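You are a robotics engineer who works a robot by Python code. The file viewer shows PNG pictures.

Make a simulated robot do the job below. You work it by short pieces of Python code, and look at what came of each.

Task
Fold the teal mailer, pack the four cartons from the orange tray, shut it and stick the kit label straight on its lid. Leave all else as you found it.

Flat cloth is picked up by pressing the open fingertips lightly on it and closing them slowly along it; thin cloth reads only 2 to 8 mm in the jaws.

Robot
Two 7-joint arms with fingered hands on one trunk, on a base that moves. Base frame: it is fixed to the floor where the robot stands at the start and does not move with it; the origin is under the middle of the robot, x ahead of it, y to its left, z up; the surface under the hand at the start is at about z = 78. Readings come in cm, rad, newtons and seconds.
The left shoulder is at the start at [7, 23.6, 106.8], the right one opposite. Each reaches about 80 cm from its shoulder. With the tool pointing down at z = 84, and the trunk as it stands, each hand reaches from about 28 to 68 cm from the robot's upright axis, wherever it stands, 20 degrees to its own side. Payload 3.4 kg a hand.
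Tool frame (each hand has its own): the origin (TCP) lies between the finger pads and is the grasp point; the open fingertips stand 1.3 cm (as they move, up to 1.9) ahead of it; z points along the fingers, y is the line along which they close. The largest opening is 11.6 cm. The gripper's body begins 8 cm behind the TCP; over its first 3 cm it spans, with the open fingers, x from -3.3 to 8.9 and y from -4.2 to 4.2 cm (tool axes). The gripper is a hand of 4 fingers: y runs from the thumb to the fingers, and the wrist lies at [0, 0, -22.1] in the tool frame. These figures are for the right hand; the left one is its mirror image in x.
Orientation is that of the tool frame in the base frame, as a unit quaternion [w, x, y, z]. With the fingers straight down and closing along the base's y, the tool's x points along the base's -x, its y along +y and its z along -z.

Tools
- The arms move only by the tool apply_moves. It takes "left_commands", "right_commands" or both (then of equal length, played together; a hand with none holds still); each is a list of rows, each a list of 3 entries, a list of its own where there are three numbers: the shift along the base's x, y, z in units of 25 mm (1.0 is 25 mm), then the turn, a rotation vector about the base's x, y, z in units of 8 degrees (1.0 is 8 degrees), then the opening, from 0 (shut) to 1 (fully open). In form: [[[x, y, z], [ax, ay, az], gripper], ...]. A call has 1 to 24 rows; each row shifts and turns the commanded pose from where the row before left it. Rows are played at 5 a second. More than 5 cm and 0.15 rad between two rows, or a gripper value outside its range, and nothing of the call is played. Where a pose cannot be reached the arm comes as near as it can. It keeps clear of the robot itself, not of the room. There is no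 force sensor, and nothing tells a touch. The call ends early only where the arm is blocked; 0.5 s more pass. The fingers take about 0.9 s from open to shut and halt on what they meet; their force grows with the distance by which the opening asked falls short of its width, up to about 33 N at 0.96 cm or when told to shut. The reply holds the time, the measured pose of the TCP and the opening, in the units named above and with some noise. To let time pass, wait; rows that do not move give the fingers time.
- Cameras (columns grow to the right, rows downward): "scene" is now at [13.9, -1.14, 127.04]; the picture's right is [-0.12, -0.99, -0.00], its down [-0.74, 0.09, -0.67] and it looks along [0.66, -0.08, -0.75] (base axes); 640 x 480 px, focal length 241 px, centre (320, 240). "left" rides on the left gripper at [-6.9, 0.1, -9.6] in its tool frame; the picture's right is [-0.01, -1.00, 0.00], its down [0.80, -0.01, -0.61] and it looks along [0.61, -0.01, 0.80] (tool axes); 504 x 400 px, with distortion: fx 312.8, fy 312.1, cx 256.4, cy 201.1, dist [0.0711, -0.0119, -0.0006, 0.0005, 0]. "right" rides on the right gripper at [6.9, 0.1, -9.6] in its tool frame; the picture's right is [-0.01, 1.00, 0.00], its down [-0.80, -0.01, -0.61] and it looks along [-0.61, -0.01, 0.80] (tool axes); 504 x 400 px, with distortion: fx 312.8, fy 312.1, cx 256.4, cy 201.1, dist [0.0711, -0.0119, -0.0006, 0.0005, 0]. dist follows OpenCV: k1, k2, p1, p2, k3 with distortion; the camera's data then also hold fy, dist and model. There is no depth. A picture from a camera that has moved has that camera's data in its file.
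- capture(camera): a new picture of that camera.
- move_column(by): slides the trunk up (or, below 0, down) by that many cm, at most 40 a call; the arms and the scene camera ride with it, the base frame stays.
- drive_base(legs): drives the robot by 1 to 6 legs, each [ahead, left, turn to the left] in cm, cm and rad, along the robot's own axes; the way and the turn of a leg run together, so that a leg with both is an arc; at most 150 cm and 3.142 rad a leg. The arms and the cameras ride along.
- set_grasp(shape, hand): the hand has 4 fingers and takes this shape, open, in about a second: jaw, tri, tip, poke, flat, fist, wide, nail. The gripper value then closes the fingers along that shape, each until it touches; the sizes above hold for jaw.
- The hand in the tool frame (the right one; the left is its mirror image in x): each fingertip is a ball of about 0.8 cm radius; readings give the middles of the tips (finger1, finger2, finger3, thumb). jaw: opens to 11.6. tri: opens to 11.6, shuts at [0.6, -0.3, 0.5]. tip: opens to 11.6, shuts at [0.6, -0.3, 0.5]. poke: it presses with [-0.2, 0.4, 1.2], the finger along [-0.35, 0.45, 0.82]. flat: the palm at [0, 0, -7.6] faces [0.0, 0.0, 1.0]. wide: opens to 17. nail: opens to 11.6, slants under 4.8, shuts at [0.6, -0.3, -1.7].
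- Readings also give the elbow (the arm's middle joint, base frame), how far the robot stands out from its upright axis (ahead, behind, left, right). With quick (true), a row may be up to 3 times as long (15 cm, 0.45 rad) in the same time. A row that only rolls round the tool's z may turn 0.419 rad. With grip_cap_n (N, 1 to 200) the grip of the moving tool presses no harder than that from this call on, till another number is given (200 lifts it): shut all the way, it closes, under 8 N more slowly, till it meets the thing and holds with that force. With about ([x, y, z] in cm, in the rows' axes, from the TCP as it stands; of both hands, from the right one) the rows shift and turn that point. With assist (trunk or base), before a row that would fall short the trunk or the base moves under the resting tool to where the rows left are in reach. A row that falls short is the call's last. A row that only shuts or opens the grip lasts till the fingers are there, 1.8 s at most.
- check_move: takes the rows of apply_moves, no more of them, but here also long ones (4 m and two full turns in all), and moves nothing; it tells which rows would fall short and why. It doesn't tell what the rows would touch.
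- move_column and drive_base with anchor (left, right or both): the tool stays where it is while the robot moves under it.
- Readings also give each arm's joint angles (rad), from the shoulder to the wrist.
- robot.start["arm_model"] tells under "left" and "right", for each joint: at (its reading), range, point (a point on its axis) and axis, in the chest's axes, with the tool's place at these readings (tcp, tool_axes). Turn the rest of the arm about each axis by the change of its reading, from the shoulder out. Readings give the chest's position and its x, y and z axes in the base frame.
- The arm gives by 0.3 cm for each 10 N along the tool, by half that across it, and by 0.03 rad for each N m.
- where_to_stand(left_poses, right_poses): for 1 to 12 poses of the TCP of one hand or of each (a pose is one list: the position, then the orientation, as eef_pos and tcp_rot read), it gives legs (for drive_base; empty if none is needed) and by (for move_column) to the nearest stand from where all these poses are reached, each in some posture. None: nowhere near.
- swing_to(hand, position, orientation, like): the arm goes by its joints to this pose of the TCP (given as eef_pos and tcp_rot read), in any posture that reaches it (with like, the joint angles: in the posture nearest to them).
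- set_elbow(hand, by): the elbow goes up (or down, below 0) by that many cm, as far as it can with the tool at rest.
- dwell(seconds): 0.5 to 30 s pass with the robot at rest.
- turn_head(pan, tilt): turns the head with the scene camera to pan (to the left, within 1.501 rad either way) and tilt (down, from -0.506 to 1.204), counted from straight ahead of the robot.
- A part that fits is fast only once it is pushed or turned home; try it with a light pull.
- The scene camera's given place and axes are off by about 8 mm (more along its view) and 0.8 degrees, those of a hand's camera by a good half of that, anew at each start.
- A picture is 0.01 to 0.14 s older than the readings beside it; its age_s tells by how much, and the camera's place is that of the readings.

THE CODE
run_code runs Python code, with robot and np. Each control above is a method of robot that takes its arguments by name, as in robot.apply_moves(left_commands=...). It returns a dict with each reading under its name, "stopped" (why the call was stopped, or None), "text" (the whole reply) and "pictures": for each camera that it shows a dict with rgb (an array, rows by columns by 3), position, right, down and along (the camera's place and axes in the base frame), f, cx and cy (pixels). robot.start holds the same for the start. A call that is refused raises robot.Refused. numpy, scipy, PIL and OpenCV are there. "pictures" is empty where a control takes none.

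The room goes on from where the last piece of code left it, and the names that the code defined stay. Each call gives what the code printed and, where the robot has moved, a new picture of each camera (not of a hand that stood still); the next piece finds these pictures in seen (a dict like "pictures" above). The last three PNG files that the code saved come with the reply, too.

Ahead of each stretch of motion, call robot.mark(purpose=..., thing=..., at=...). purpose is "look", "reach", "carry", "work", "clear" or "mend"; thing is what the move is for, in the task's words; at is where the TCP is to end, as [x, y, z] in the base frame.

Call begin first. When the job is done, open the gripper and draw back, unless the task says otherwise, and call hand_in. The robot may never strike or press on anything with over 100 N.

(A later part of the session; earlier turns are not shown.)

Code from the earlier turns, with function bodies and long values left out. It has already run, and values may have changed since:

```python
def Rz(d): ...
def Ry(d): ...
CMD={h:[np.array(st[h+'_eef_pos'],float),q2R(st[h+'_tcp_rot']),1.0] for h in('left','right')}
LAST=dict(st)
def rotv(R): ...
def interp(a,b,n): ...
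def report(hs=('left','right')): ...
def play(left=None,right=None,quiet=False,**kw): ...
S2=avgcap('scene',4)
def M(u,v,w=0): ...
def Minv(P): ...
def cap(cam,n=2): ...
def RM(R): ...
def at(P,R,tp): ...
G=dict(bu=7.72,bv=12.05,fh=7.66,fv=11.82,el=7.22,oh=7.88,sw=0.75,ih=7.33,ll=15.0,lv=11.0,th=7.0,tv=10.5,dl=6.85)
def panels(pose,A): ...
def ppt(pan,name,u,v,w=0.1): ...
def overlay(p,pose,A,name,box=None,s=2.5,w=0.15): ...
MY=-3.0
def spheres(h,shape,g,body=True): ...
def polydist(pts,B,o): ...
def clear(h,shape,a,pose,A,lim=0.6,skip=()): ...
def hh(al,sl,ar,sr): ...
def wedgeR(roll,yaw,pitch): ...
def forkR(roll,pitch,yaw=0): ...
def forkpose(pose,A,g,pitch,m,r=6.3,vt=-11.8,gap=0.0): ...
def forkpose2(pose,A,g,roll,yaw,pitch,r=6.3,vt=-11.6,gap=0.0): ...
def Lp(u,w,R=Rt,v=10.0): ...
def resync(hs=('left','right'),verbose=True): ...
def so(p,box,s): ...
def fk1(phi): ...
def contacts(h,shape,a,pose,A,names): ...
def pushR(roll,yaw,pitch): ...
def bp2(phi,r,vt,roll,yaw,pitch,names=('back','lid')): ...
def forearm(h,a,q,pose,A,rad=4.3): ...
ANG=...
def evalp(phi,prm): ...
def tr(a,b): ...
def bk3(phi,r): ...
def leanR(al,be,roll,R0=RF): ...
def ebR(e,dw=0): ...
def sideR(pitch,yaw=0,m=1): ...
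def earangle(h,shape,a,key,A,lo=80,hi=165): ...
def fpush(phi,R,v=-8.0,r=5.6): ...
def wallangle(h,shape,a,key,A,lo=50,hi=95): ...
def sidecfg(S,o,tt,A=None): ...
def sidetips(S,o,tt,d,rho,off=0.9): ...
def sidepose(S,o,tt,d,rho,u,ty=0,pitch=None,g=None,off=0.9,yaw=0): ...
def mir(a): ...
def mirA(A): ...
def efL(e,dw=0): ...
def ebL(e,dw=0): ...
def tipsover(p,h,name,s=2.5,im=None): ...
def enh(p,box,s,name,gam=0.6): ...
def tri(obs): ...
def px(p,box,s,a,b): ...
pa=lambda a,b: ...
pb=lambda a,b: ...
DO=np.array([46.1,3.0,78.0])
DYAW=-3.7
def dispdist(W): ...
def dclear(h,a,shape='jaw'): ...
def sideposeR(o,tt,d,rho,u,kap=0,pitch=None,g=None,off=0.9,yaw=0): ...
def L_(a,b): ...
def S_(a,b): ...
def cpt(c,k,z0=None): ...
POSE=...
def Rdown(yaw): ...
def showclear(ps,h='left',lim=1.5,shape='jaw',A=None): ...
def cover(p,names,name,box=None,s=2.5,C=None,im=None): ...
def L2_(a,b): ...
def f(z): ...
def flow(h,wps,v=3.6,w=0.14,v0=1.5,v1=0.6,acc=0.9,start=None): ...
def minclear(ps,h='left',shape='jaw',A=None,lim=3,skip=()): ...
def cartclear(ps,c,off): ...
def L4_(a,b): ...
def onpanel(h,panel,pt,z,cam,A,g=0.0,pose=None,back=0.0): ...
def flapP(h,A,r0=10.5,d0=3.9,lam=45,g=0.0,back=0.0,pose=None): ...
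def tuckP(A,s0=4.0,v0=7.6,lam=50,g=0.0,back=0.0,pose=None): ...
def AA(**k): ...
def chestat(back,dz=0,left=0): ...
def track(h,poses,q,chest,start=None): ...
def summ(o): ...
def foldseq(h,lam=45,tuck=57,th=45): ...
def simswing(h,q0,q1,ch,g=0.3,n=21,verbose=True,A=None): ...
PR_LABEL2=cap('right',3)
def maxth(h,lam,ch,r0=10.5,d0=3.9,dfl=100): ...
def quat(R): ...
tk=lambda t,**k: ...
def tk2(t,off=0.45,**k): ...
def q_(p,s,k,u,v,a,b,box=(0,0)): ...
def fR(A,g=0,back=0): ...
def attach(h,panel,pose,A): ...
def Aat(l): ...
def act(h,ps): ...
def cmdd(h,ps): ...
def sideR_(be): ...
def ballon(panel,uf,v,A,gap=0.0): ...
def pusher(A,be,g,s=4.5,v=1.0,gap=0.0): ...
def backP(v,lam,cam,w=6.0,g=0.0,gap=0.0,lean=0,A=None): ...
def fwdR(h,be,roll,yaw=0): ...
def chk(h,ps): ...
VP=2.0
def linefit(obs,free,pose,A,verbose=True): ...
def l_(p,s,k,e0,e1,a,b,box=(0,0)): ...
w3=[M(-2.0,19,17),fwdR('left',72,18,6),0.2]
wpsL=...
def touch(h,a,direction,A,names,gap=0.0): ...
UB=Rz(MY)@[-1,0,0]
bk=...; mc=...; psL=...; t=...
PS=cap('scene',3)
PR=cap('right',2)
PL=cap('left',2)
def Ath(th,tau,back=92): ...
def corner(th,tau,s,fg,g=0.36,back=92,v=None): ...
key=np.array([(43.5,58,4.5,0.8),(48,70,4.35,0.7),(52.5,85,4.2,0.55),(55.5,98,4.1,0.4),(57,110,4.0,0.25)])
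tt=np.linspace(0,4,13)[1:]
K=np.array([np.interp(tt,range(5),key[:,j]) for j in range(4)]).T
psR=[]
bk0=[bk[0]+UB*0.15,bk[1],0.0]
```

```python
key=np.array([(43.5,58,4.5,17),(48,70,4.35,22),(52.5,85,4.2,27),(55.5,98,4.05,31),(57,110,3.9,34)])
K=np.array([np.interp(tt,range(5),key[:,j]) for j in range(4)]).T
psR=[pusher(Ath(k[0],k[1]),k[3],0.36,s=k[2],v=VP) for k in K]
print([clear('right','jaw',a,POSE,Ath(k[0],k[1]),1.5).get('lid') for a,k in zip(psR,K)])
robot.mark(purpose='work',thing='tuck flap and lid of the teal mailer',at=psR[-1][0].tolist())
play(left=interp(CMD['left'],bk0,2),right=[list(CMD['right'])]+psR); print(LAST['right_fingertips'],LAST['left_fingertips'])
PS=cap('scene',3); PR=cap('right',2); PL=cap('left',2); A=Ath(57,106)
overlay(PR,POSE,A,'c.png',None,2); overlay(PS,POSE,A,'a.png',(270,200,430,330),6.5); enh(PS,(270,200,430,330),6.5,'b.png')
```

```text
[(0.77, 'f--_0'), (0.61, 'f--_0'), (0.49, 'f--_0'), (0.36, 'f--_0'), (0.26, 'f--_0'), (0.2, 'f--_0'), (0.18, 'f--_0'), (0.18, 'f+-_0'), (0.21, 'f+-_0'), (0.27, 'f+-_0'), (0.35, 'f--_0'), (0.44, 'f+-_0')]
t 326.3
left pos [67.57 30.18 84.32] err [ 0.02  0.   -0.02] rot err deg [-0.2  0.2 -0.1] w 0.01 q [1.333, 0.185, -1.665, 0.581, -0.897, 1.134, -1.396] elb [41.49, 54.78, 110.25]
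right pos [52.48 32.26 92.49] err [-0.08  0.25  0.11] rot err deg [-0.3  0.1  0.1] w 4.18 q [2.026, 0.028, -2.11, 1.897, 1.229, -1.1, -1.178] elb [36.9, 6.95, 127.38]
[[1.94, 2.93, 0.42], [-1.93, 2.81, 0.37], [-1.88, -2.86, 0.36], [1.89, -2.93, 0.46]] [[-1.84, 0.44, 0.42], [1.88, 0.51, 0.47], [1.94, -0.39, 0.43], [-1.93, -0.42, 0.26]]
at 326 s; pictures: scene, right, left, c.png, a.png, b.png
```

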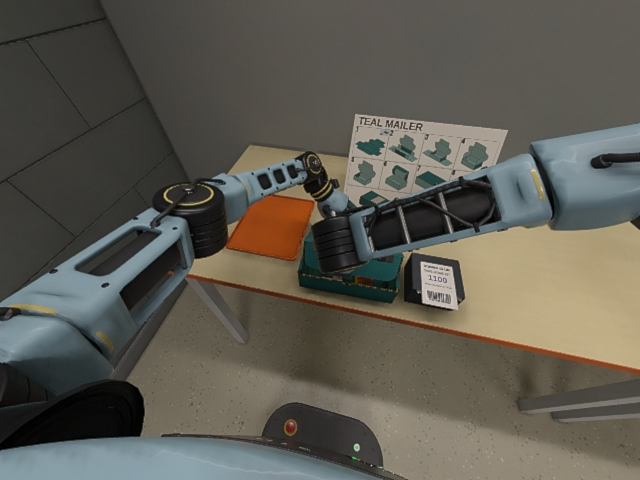

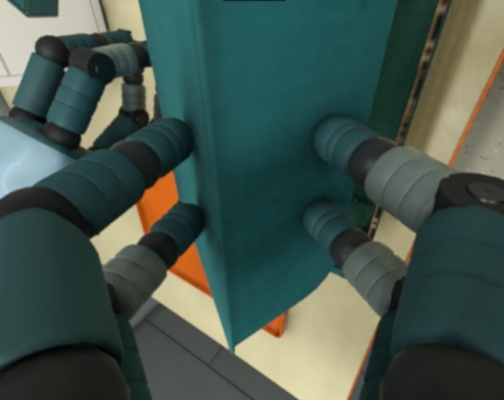

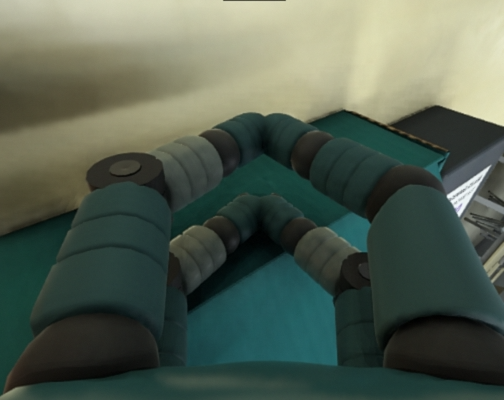

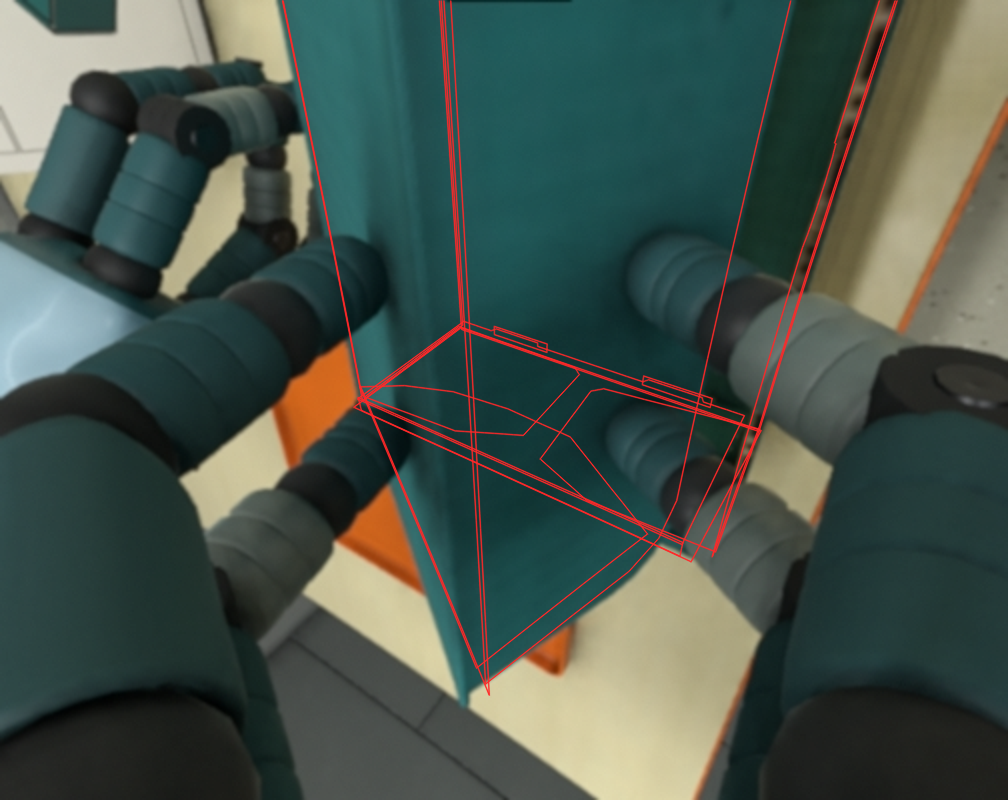

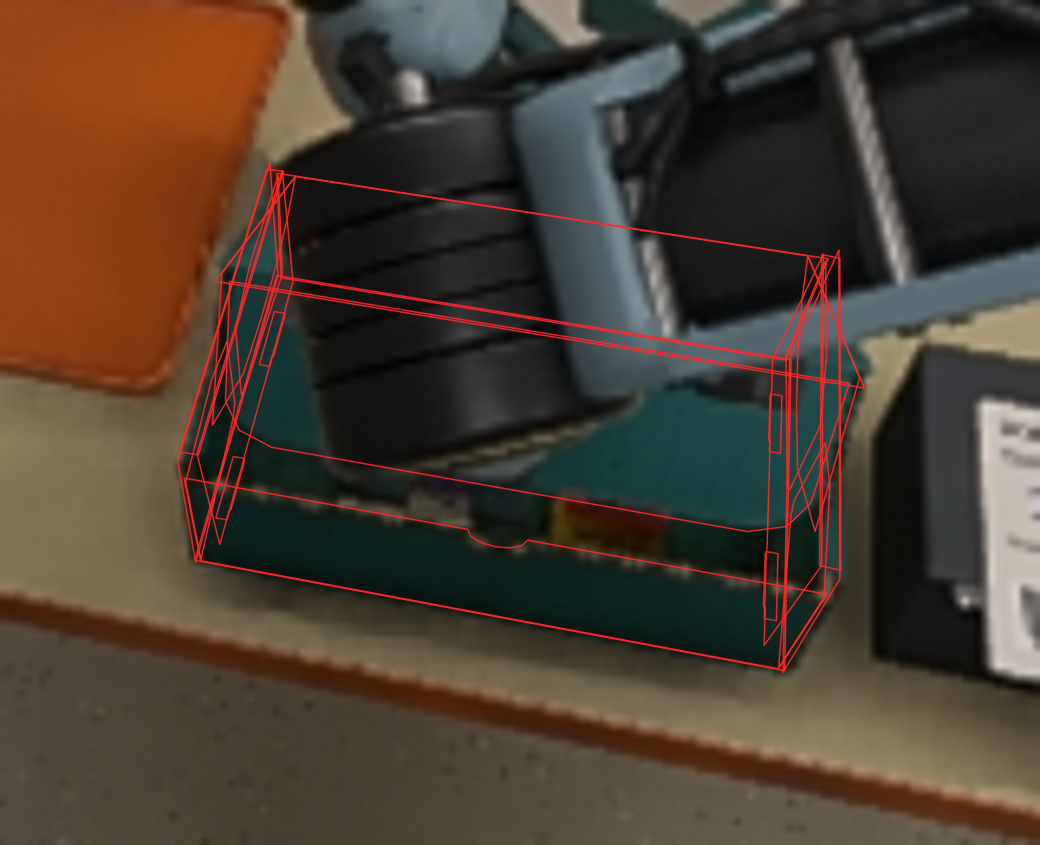

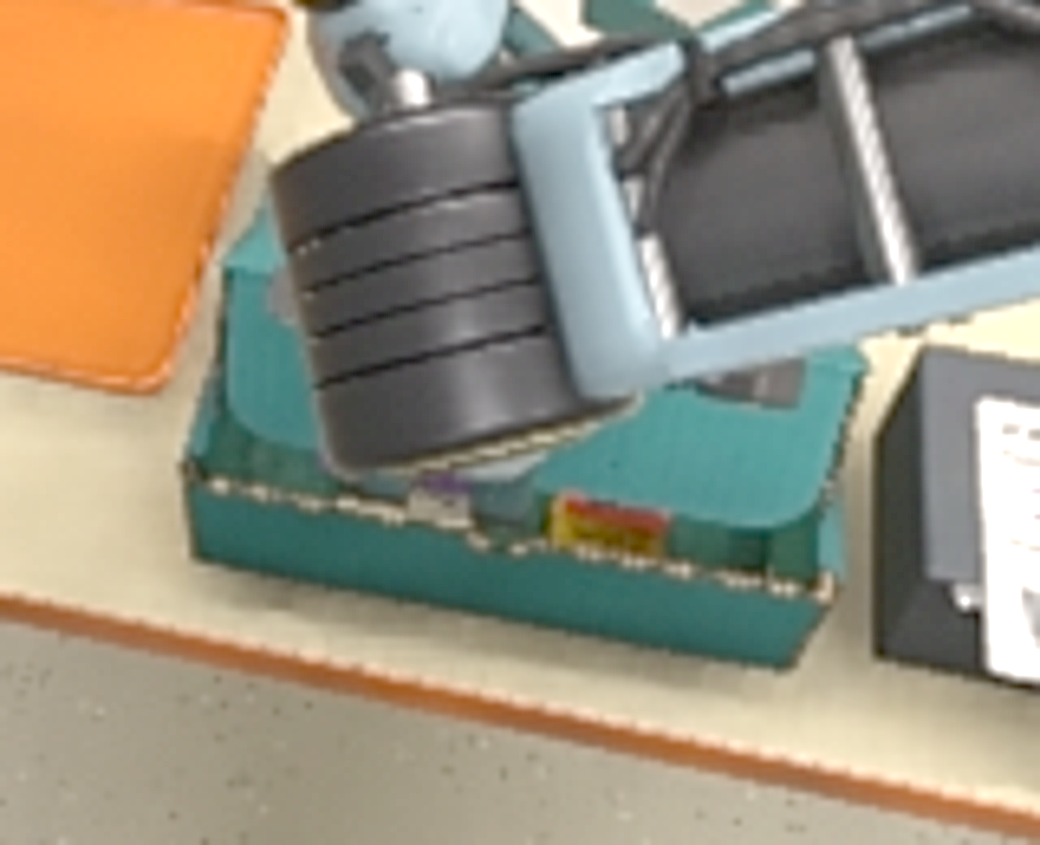

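```python
ps=[pusher(Ath(th,110),34+(th-57),0.36,s=3.9,v=VP) for th in(60,63,66,68.5,70.5)]
print([clear('right','jaw',a,POSE,Ath(69,106),1.0).get('front') for a in ps],chk('right',ps))
play(right=ps); print(LAST['right_fingertips'])
PS=cap('scene',3); PR=cap('right',2); A=Ath(69,106)
overlay(PR,POSE,A,'c.png',None,2); enh(PR,(0,0,504,400),2,'a.png'); enh(PS,(270,200,430,330),6.5,'b.png')
```

```text
[None, None, None, (0.97, 'f-+_0'), (0.49, 'f-+_1')] every row is in reach
t 328.1
right pos [51.3  32.32 89.66] err [-0.06  0.25  0.31] rot err deg [-0.2  0.1  0.1] w 4.36 q [1.984, -0.127, -2.231, 1.979, 0.902, -1.232, -0.799] elb [37.14, 11.07, 126.07]
[[1.92, 2.82, 0.37], [-1.87, 2.9, 0.49], [-1.89, -3.04, 0.39], [1.91, -2.87, 0.42]]
at 328 s; pictures: scene, right, c.png, a.png, b.png
```

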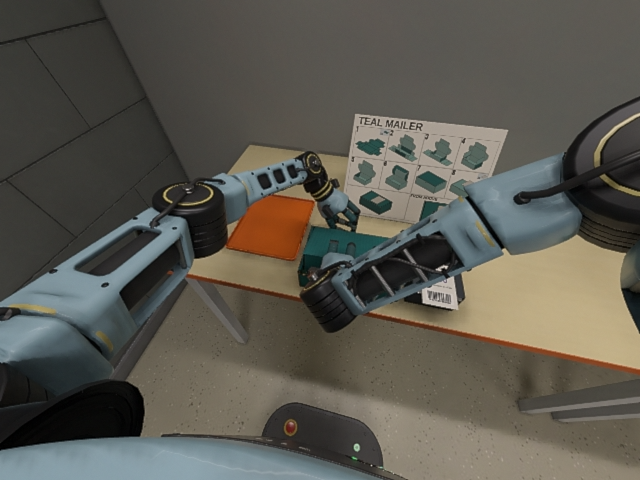

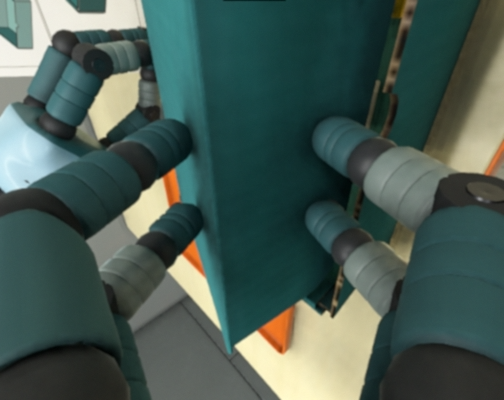

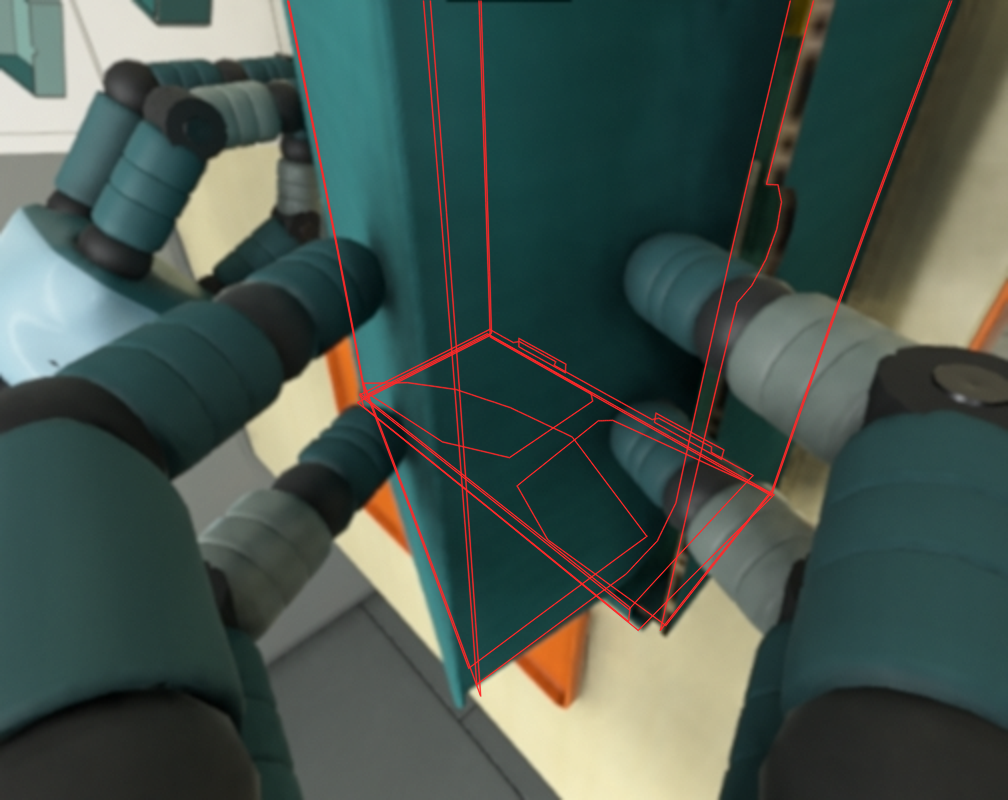

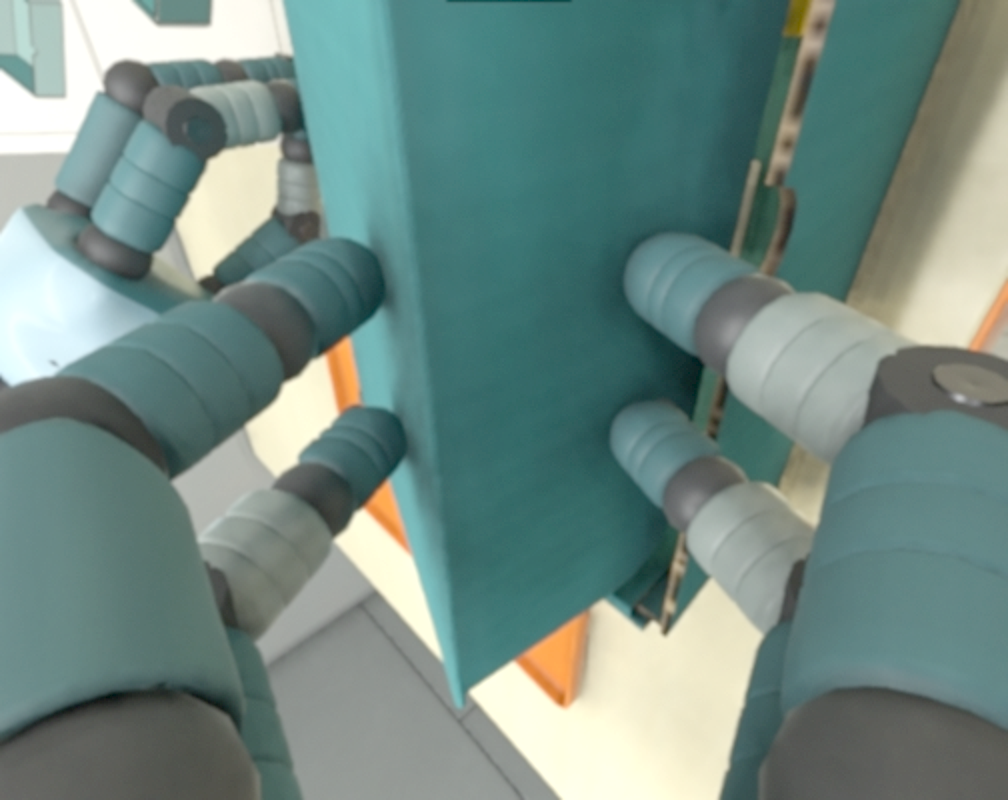

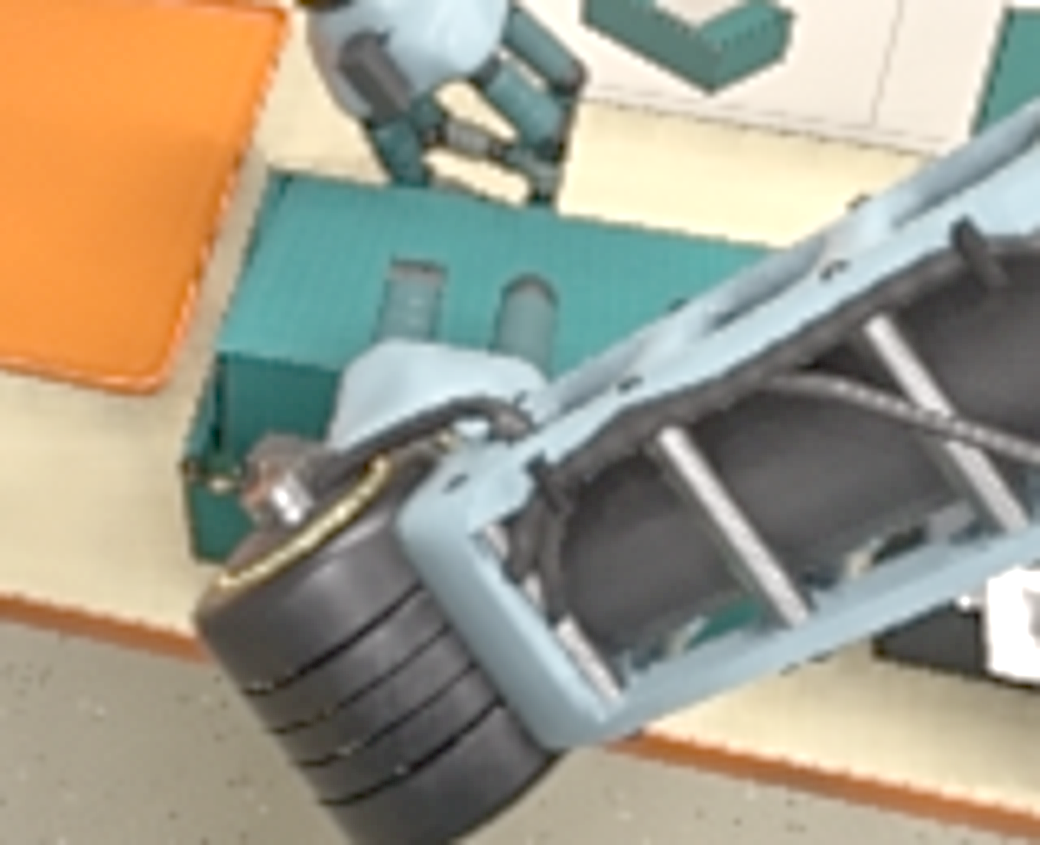

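```python
a=CMD['right']; yf=np.sign((Rz(-MY)@a[1])[0,1])*(11.6*0.36/2+0.8); c=a[0]+a[1]@[0,yf,0.5]
B=panels(POSE,Ath(69,106))['lid'][0]; cl=(c-B[:3,3])@B[:3,:3]; print(cl.round(2))
def onlid(th,be,dr=0.0,g=0.36):
    B=panels(POSE,Ath(th,95))['lid'][0]; R=sideR_(be); y=np.sign(yf)*(11.6*g/2+0.8)
    return [at(B[:3,3]+B[:3,:3]@(cl+[dr,0,0]),R,[0,y,0.5]),R,g]
key=[(70,42,-0.1),(71.5,36,-0.2),(73.5,30,-0.32),(76,24,-0.45),(79,18,-0.55),(82,13,-0.65),(85,9,-0.75),(88,6,-0.8)]
ps=[onlid(*k) for k in key]
for k,a in zip(key,ps): print(k,Minv(a[0]).round(1),clear('right','jaw',a,POSE,Ath(k[0],95),1.0),hh(CMD['left'],'jaw',a,'jaw'))
print(chk('right',ps+[onlid(92,4,-0.85)]))
play(right=ps); print(LAST['right_fingertips'])
PS=cap('scene',3); PR=cap('right',2); PL=cap('left',2); A=Ath(87,92)
overlay(PR,POSE,A,'c.png',None,2); enh(PL,(0,0,504,400),2,'a.png'); enh(PS,(270,200,430,330),6.5,'b.png')
```

```text
[27.64  2.   -0.93]
(70, 42, -0.1) [-6.1  2.  11.3] {'front': (0.46, 'f-+_0'), 'lid': (0.12, 'f+-_0'), 'tuck': (-0.69, 'f-+_0')} (9.0, 'box', 'f--_0')
(71.5, 36, -0.2) [-6.3  2.  11.3] {'front': (0.53, 'f-+_0'), 'lid': (0.12, 'f--_0'), 'tuck': (-0.18, 'f++_0')} (9.1, 'box', 'f--_0')
(73.5, 30, -0.32) [-6.5  2.  11.1] {'front': (0.64, 'f-+_0'), 'lid': (0.12, 'f--_0'), 'tuck': (0.28, 'f++_0')} (9.1, 'box', 'f--_1')
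(76, 24, -0.45) [-6.6  2.  10.9] {'front': (0.75, 'f-+_0'), 'lid': (0.12, 'f--_0'), 'tuck': (0.66, 'f-+_0')} (9.0, 'box', 'f--_3')
(79, 18, -0.55) [-6.7  2.  10.6] {'front': (0.86, 'f-+_0'), 'lid': (0.12, 'f--_0'), 'tuck': (1.0, 'f++_0')} (8.6, 'box', 'f--_4')
(82, 13, -0.65) [-6.8  2.  10.2] {'front': (0.87, 'f-+_0'), 'lid': (0.12, 'f--_0')} (8.2, 'box', 'f--_5')
(85, 9, -0.75) [-6.9  2.   9.8] {'front': (0.78, 'f-+_0'), 'lid': (0.12, 'f+-_0')} (7.8, 'box', 'f--_5')
(88, 6, -0.8) [-6.9  2.   9.4] {'front': (0.66, 'f-+_0'), 'lid': (0.12, 'f--_0')} (7.5, 'box', 'f--_5')
every row is in reach
t 330.3
right pos [50.34 32.3  87.48] err [-0.07  0.19  0.07] rot err deg [ 0.3 -0.2  0. ] w 4.22 q [1.813, 0.07, -2.044, 1.597, 1.705, -1.101, -1.707] elb [38.49, 5.91, 122.09]
[[1.88, 2.85, 0.34], [-1.95, 2.8, 0.38], [-1.87, -2.92, 0.49], [1.91, -2.87, 0.42]]
at 330 s; pictures: scene, right, c.png, a.png, b.png
```

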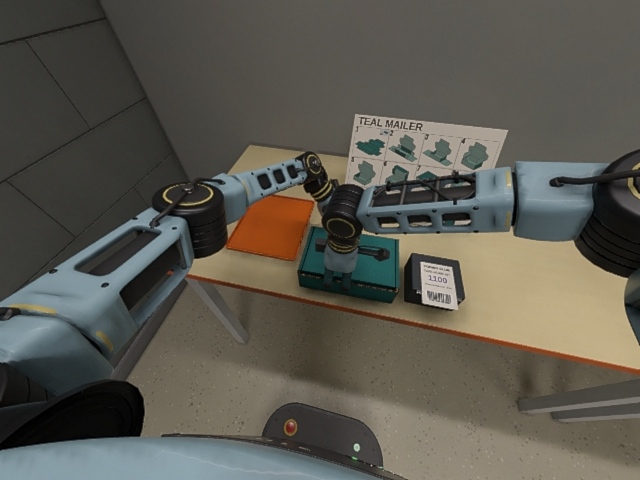

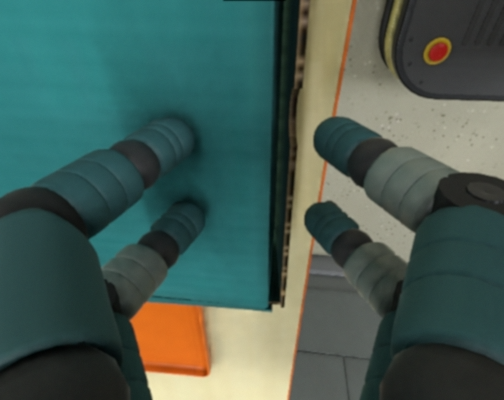

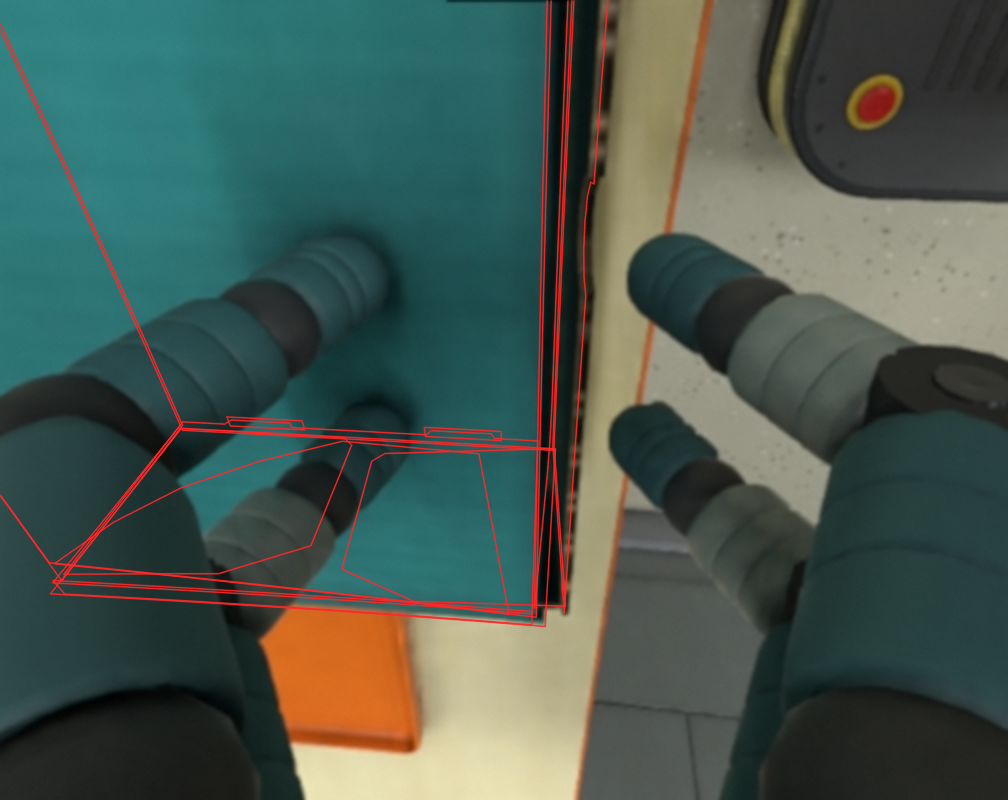

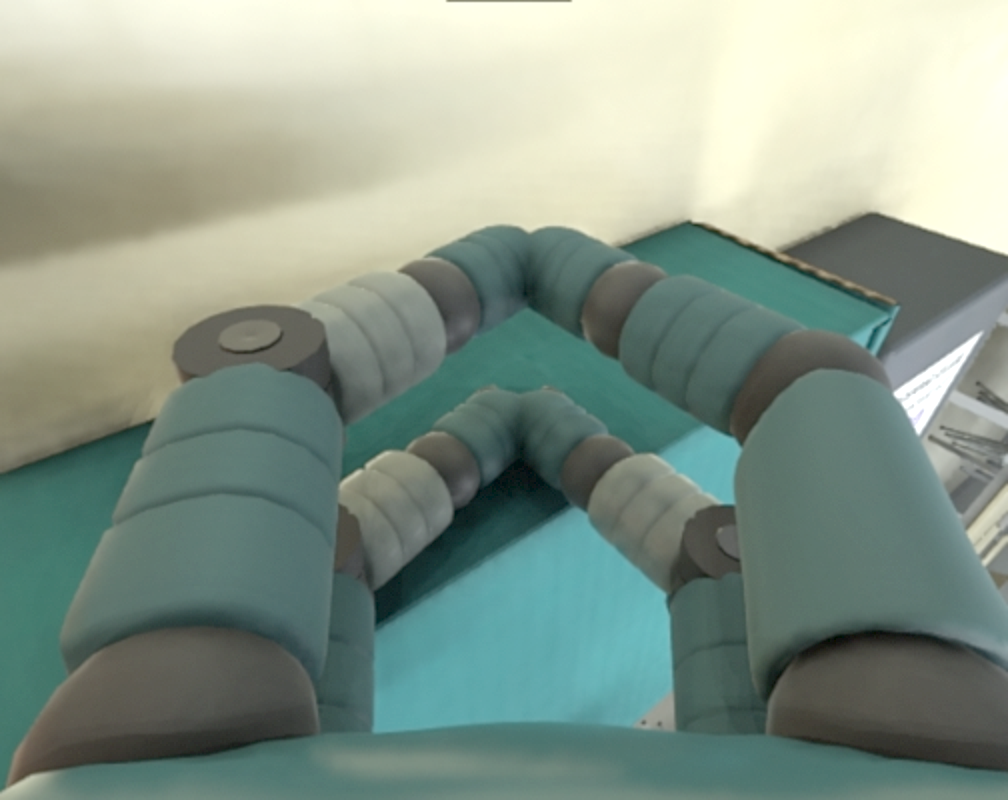

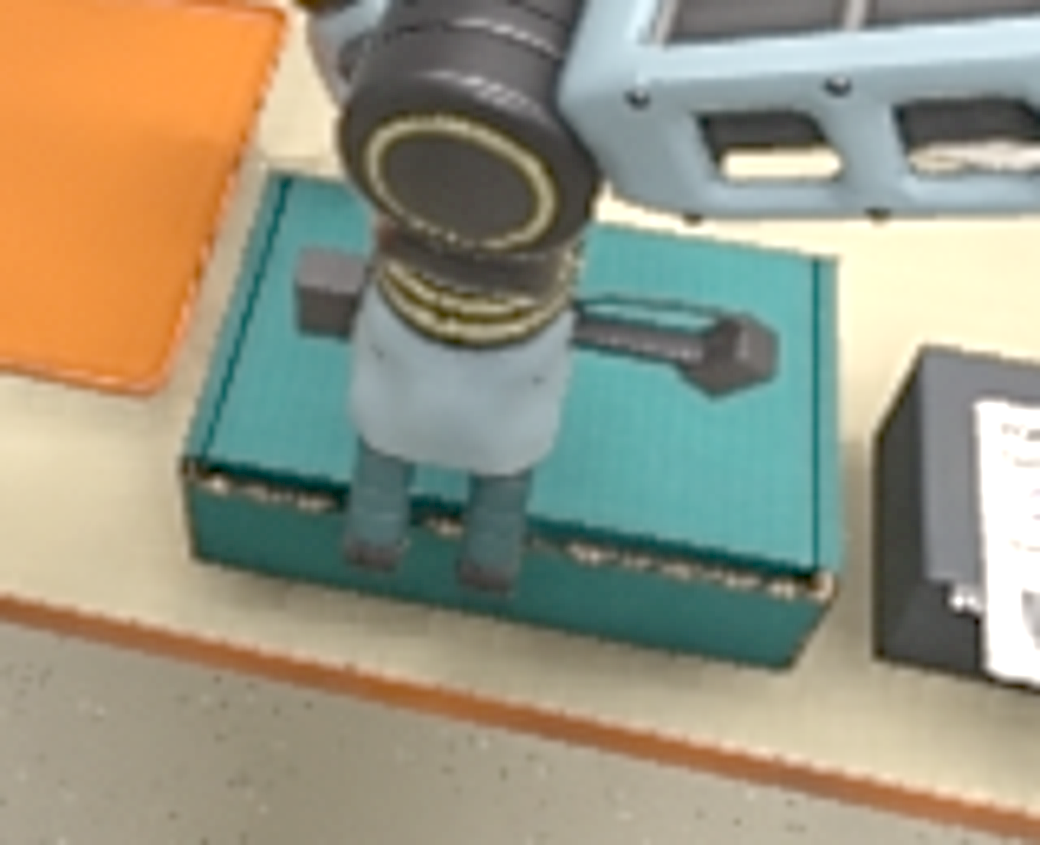

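```python
ps=[onlid(90.5,8,-0.75),onlid(92.5,10,-0.72),onlid(93.8,11,-0.7),onlid(93.8,11,-0.7,g=0.31),onlid(93.8,11,-0.7,g=0.26),onlid(93.8,11,-0.7,g=0.26)]
for a in ps: print(Minv(a[0]).round(2),clear('right','jaw',a,POSE,Ath(91.5,88),1.0))
play(right=ps); print(LAST['right_fingertips']); report(['left'])
PS=cap('scene',3); PR=cap('right',2); PL=cap('left',2); A=Ath(91.5,88); A['front']=89.5
overlay(PR,POSE,A,'c.png',None,2); enh(PL,(0,0,504,400),2,'a.png'); enh(PS,(270,200,430,330),6.5,'b.png')
```

```text
[-6.99  2.    8.78] {'front': (0.49, 'f-+_0'), 'lid': (0.32, 'f--_0')}
[-7.05  2.    8.28] {'front': (0.54, 'f-+_0'), 'lid': (-0.08, 'f--_0')}
[-7.08  2.    7.96] {'front': (0.59, 'f-+_0'), 'lid': (-0.34, 'f+-_0')}
[-6.79  2.    8.02] {'front': (0.01, 'f-+_0'), 'lid': (-0.34, 'f--_0'), 'tuck': (0.79, 'f++_0')}
[-6.51  2.    8.07] {'front': (-0.57, 'f-+_0'), 'lid': (-0.34, 'f+-_0'), 'tuck': (0.23, 'f++_0')}
[-6.51  2.    8.07] {'front': (-0.57, 'f-+_0'), 'lid': (-0.34, 'f+-_0'), 'tuck': (0.23, 'f++_0')}
t 332.3
right pos [50.52 32.24 86.41] err [-0.27  0.15  0.31] rot err deg [-0.2  0.   0.4] w 1.82 q [1.822, 0.051, -2.084, 1.646, 1.597, -1.054, -1.604] elb [38.33, 6.5, 122.34]
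[[1.92, 0.56, -0.15], [-1.94, 1.49, 0.22], [-1.92, -0.59, -0.06], [1.89, -0.93, 0.11]]
left pos [67.61 30.18 84.37] err [0.06 0.   0.03] rot err deg [-0.  -0.1 -0.3] w 0.01 q [1.332, 0.178, -1.662, 0.564, -0.895, 1.14, -1.408] elb [41.61, 54.48, 110.22]
at 332 s; pictures: scene, right, c.png, a.png, b.png
```

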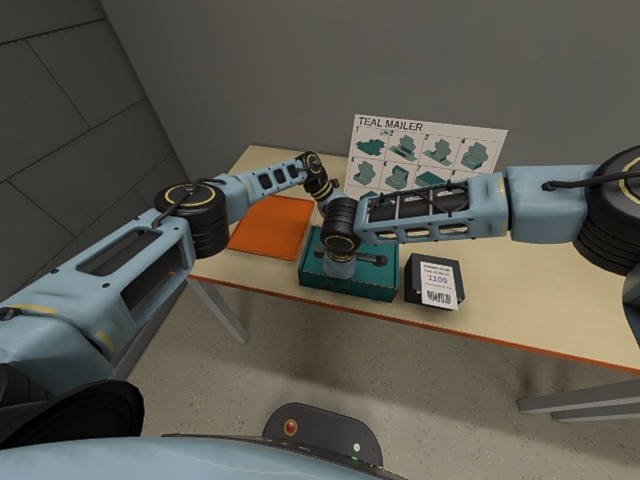

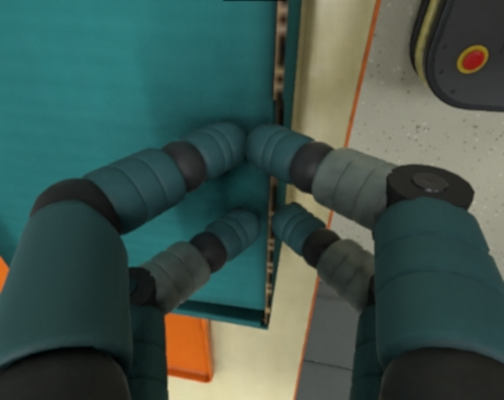

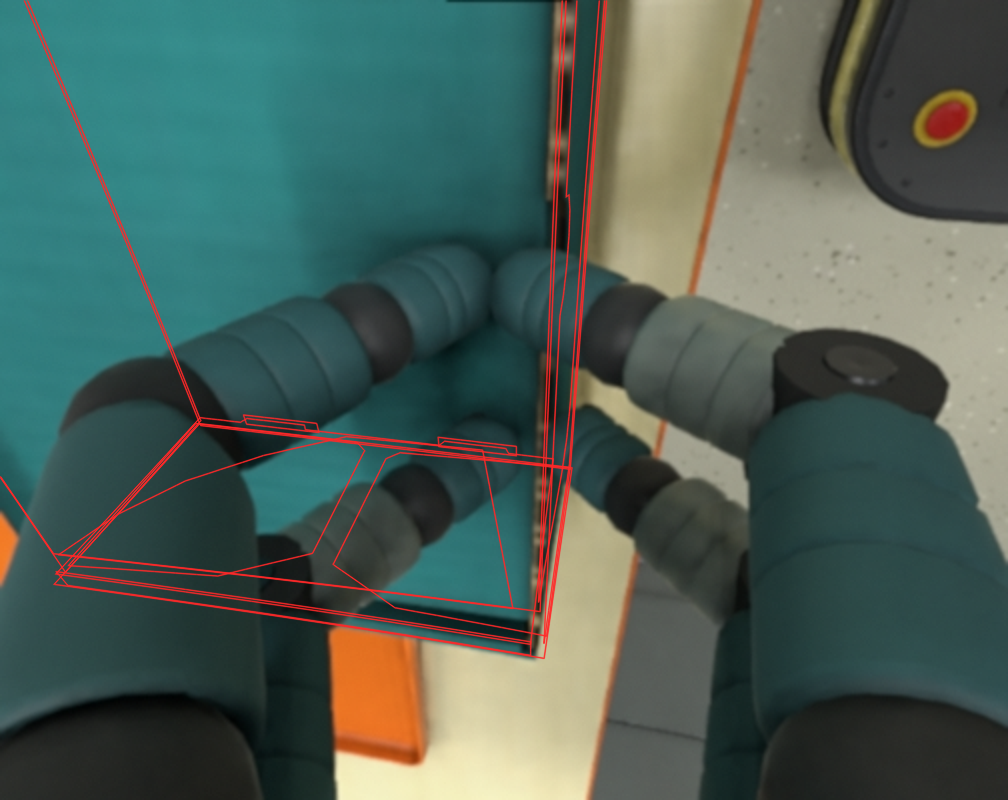

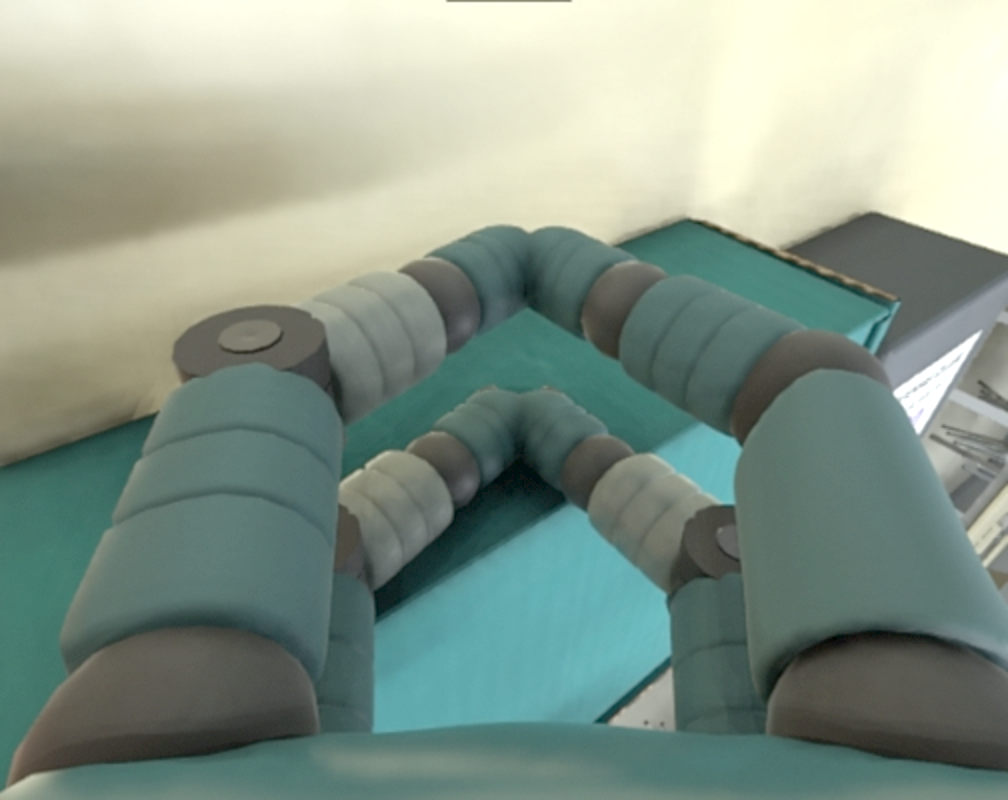

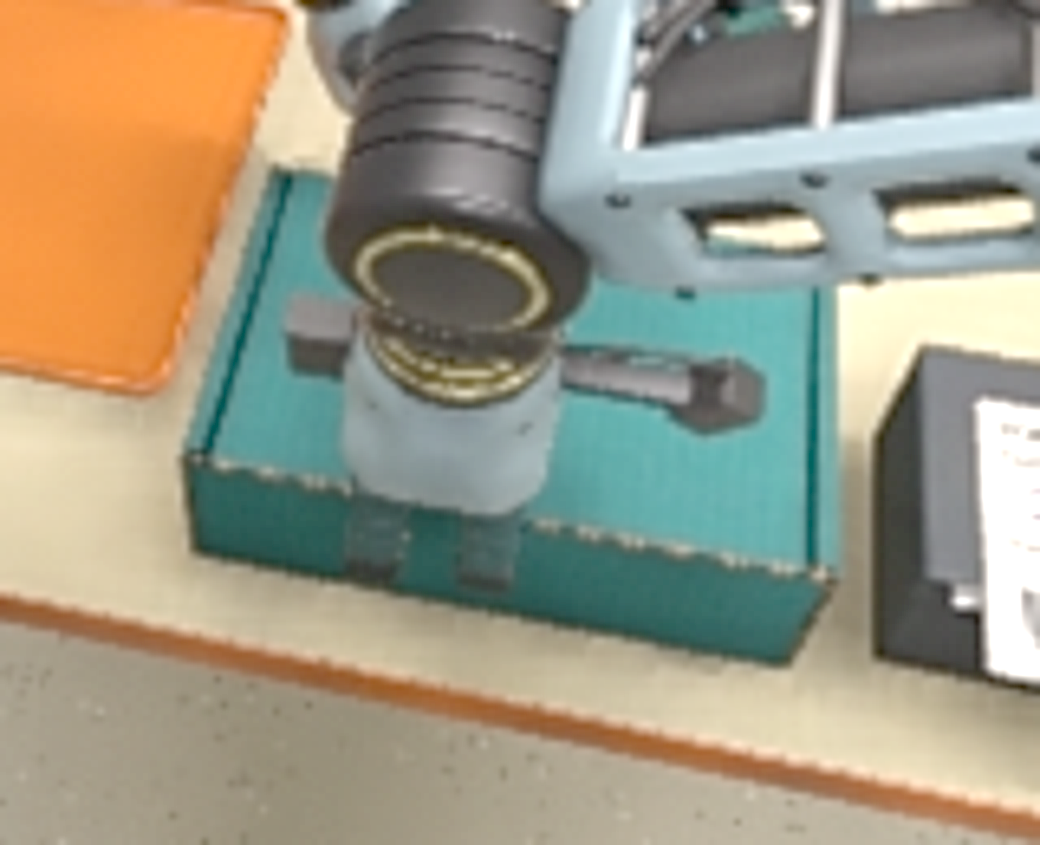

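```python
robot.mark(purpose='clear',thing='lid of the teal mailer',at=(CMD['right'][0]+[0,0,3.5]).tolist())
a=CMD['right']; ps=[[a[0]+[0,0,dz],a[1],g] for dz,g in[(0.35,0.26),(0.6,0.3),(1.2,0.36),(2.2,0.4),(3.5,0.4)]]
play(right=ps)
PS=cap('scene',3); PR=cap('right',2); PL=cap('left',2); A=Ath(90,88); A['front']=87
overlay(PR,POSE,A,'c.png',None,2); enh(PL,(0,0,504,400),2,'a.png'); enh(PS,(270,200,430,330),6.5,'b.png')
```

```text
t 333.8
right pos [50.8  32.13 89.72] err [0.01 0.04 0.12] rot err deg [-0.   0.   0.2] w 4.61 q [1.887, 0.08, -2.04, 1.672, 1.656, -1.098, -1.632] elb [37.9, 5.76, 124.43]
at 334 s; pictures: scene, right, c.png, a.png, b.png
```

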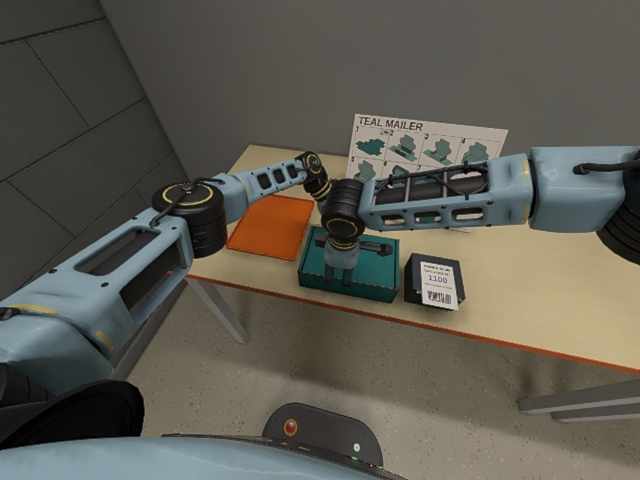

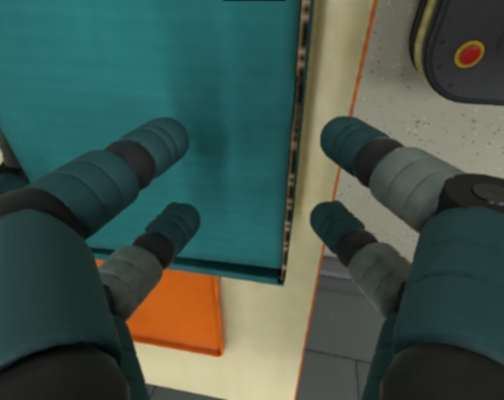

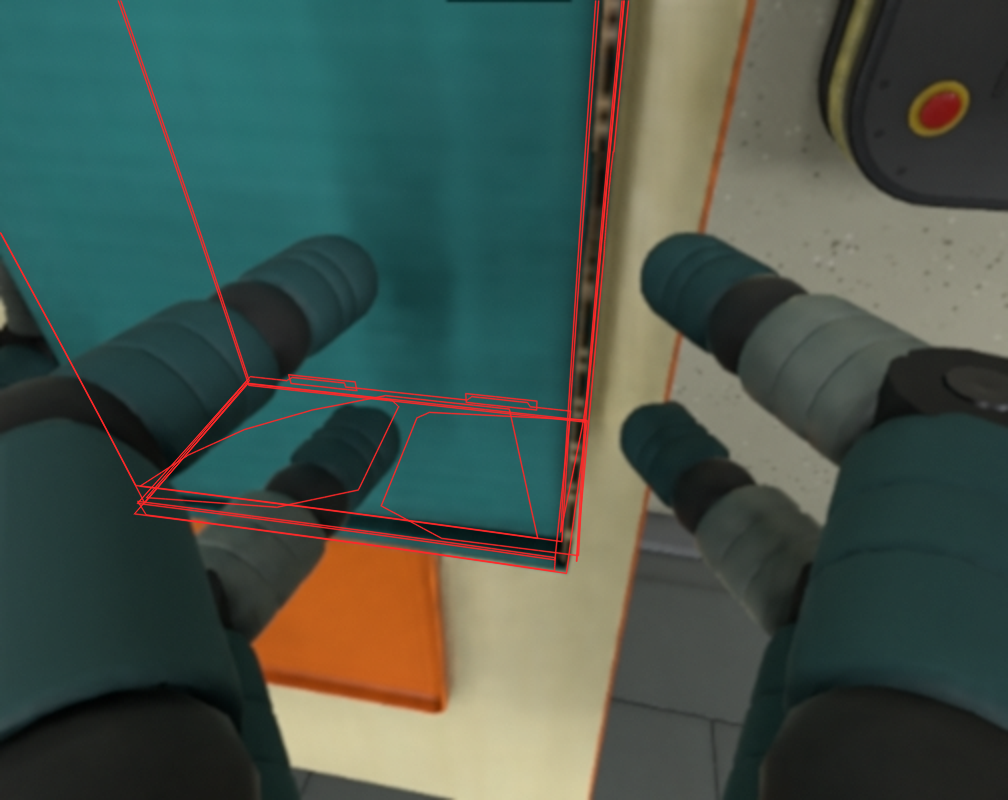

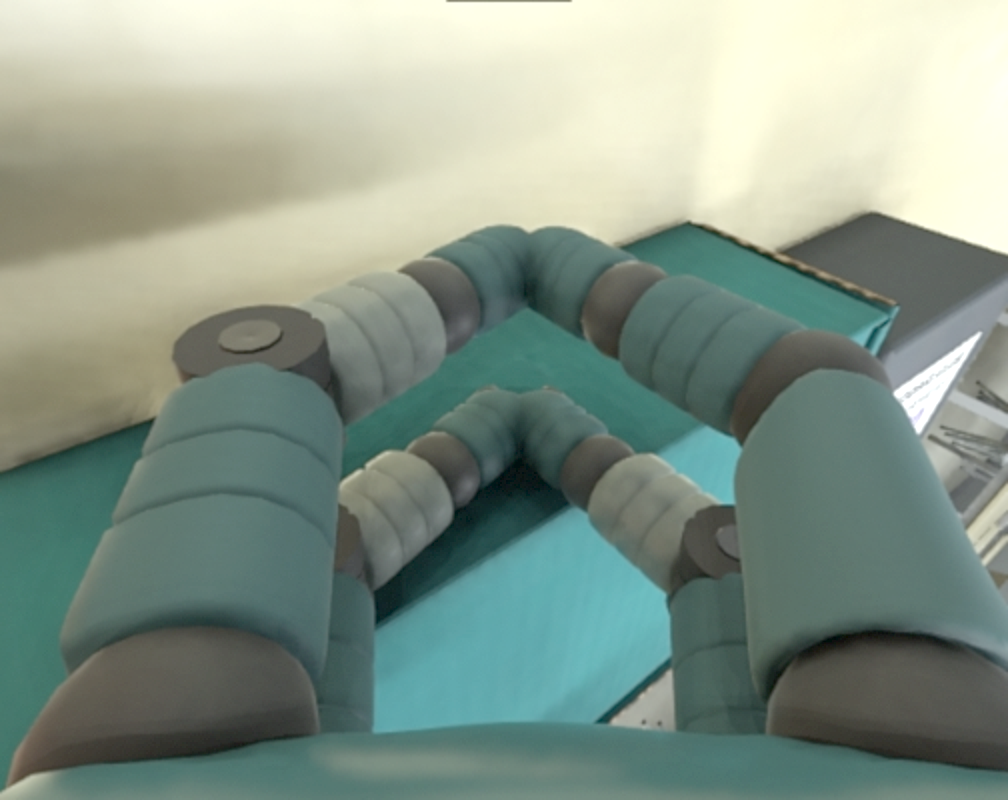

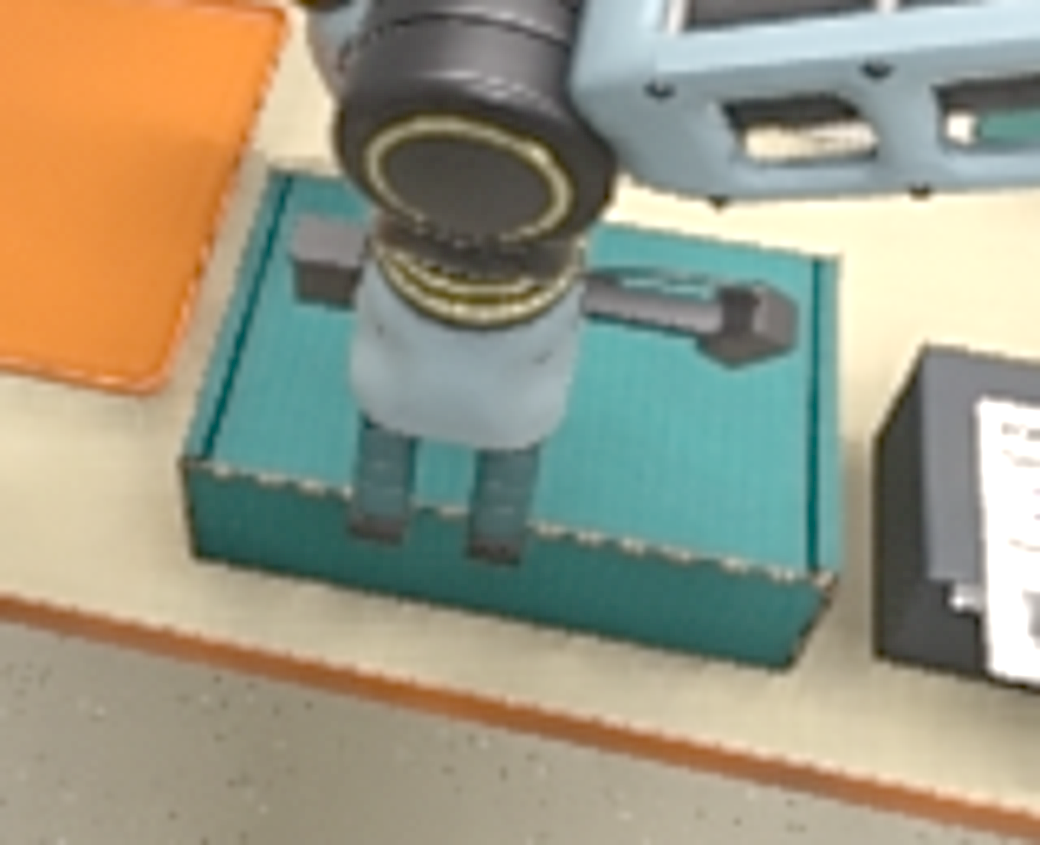

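```python
ANG.update(back=92,lid=89,tuck=88,front=89.5,dL=88.5,dR=88.5)
enh(PR_LABEL2,(190,140,390,320),5.5,'a.png',0.7); enh(PS,(395,240,480,320),12,'b.png',0.6); enh(S2,(0,270,150,400),7,'c.png',0.6)
print(DO,DYAW)
```

```text
[46.1  3.  78. ] -3.7
at 334 s; pictures: a.png, b.png, c.png
```

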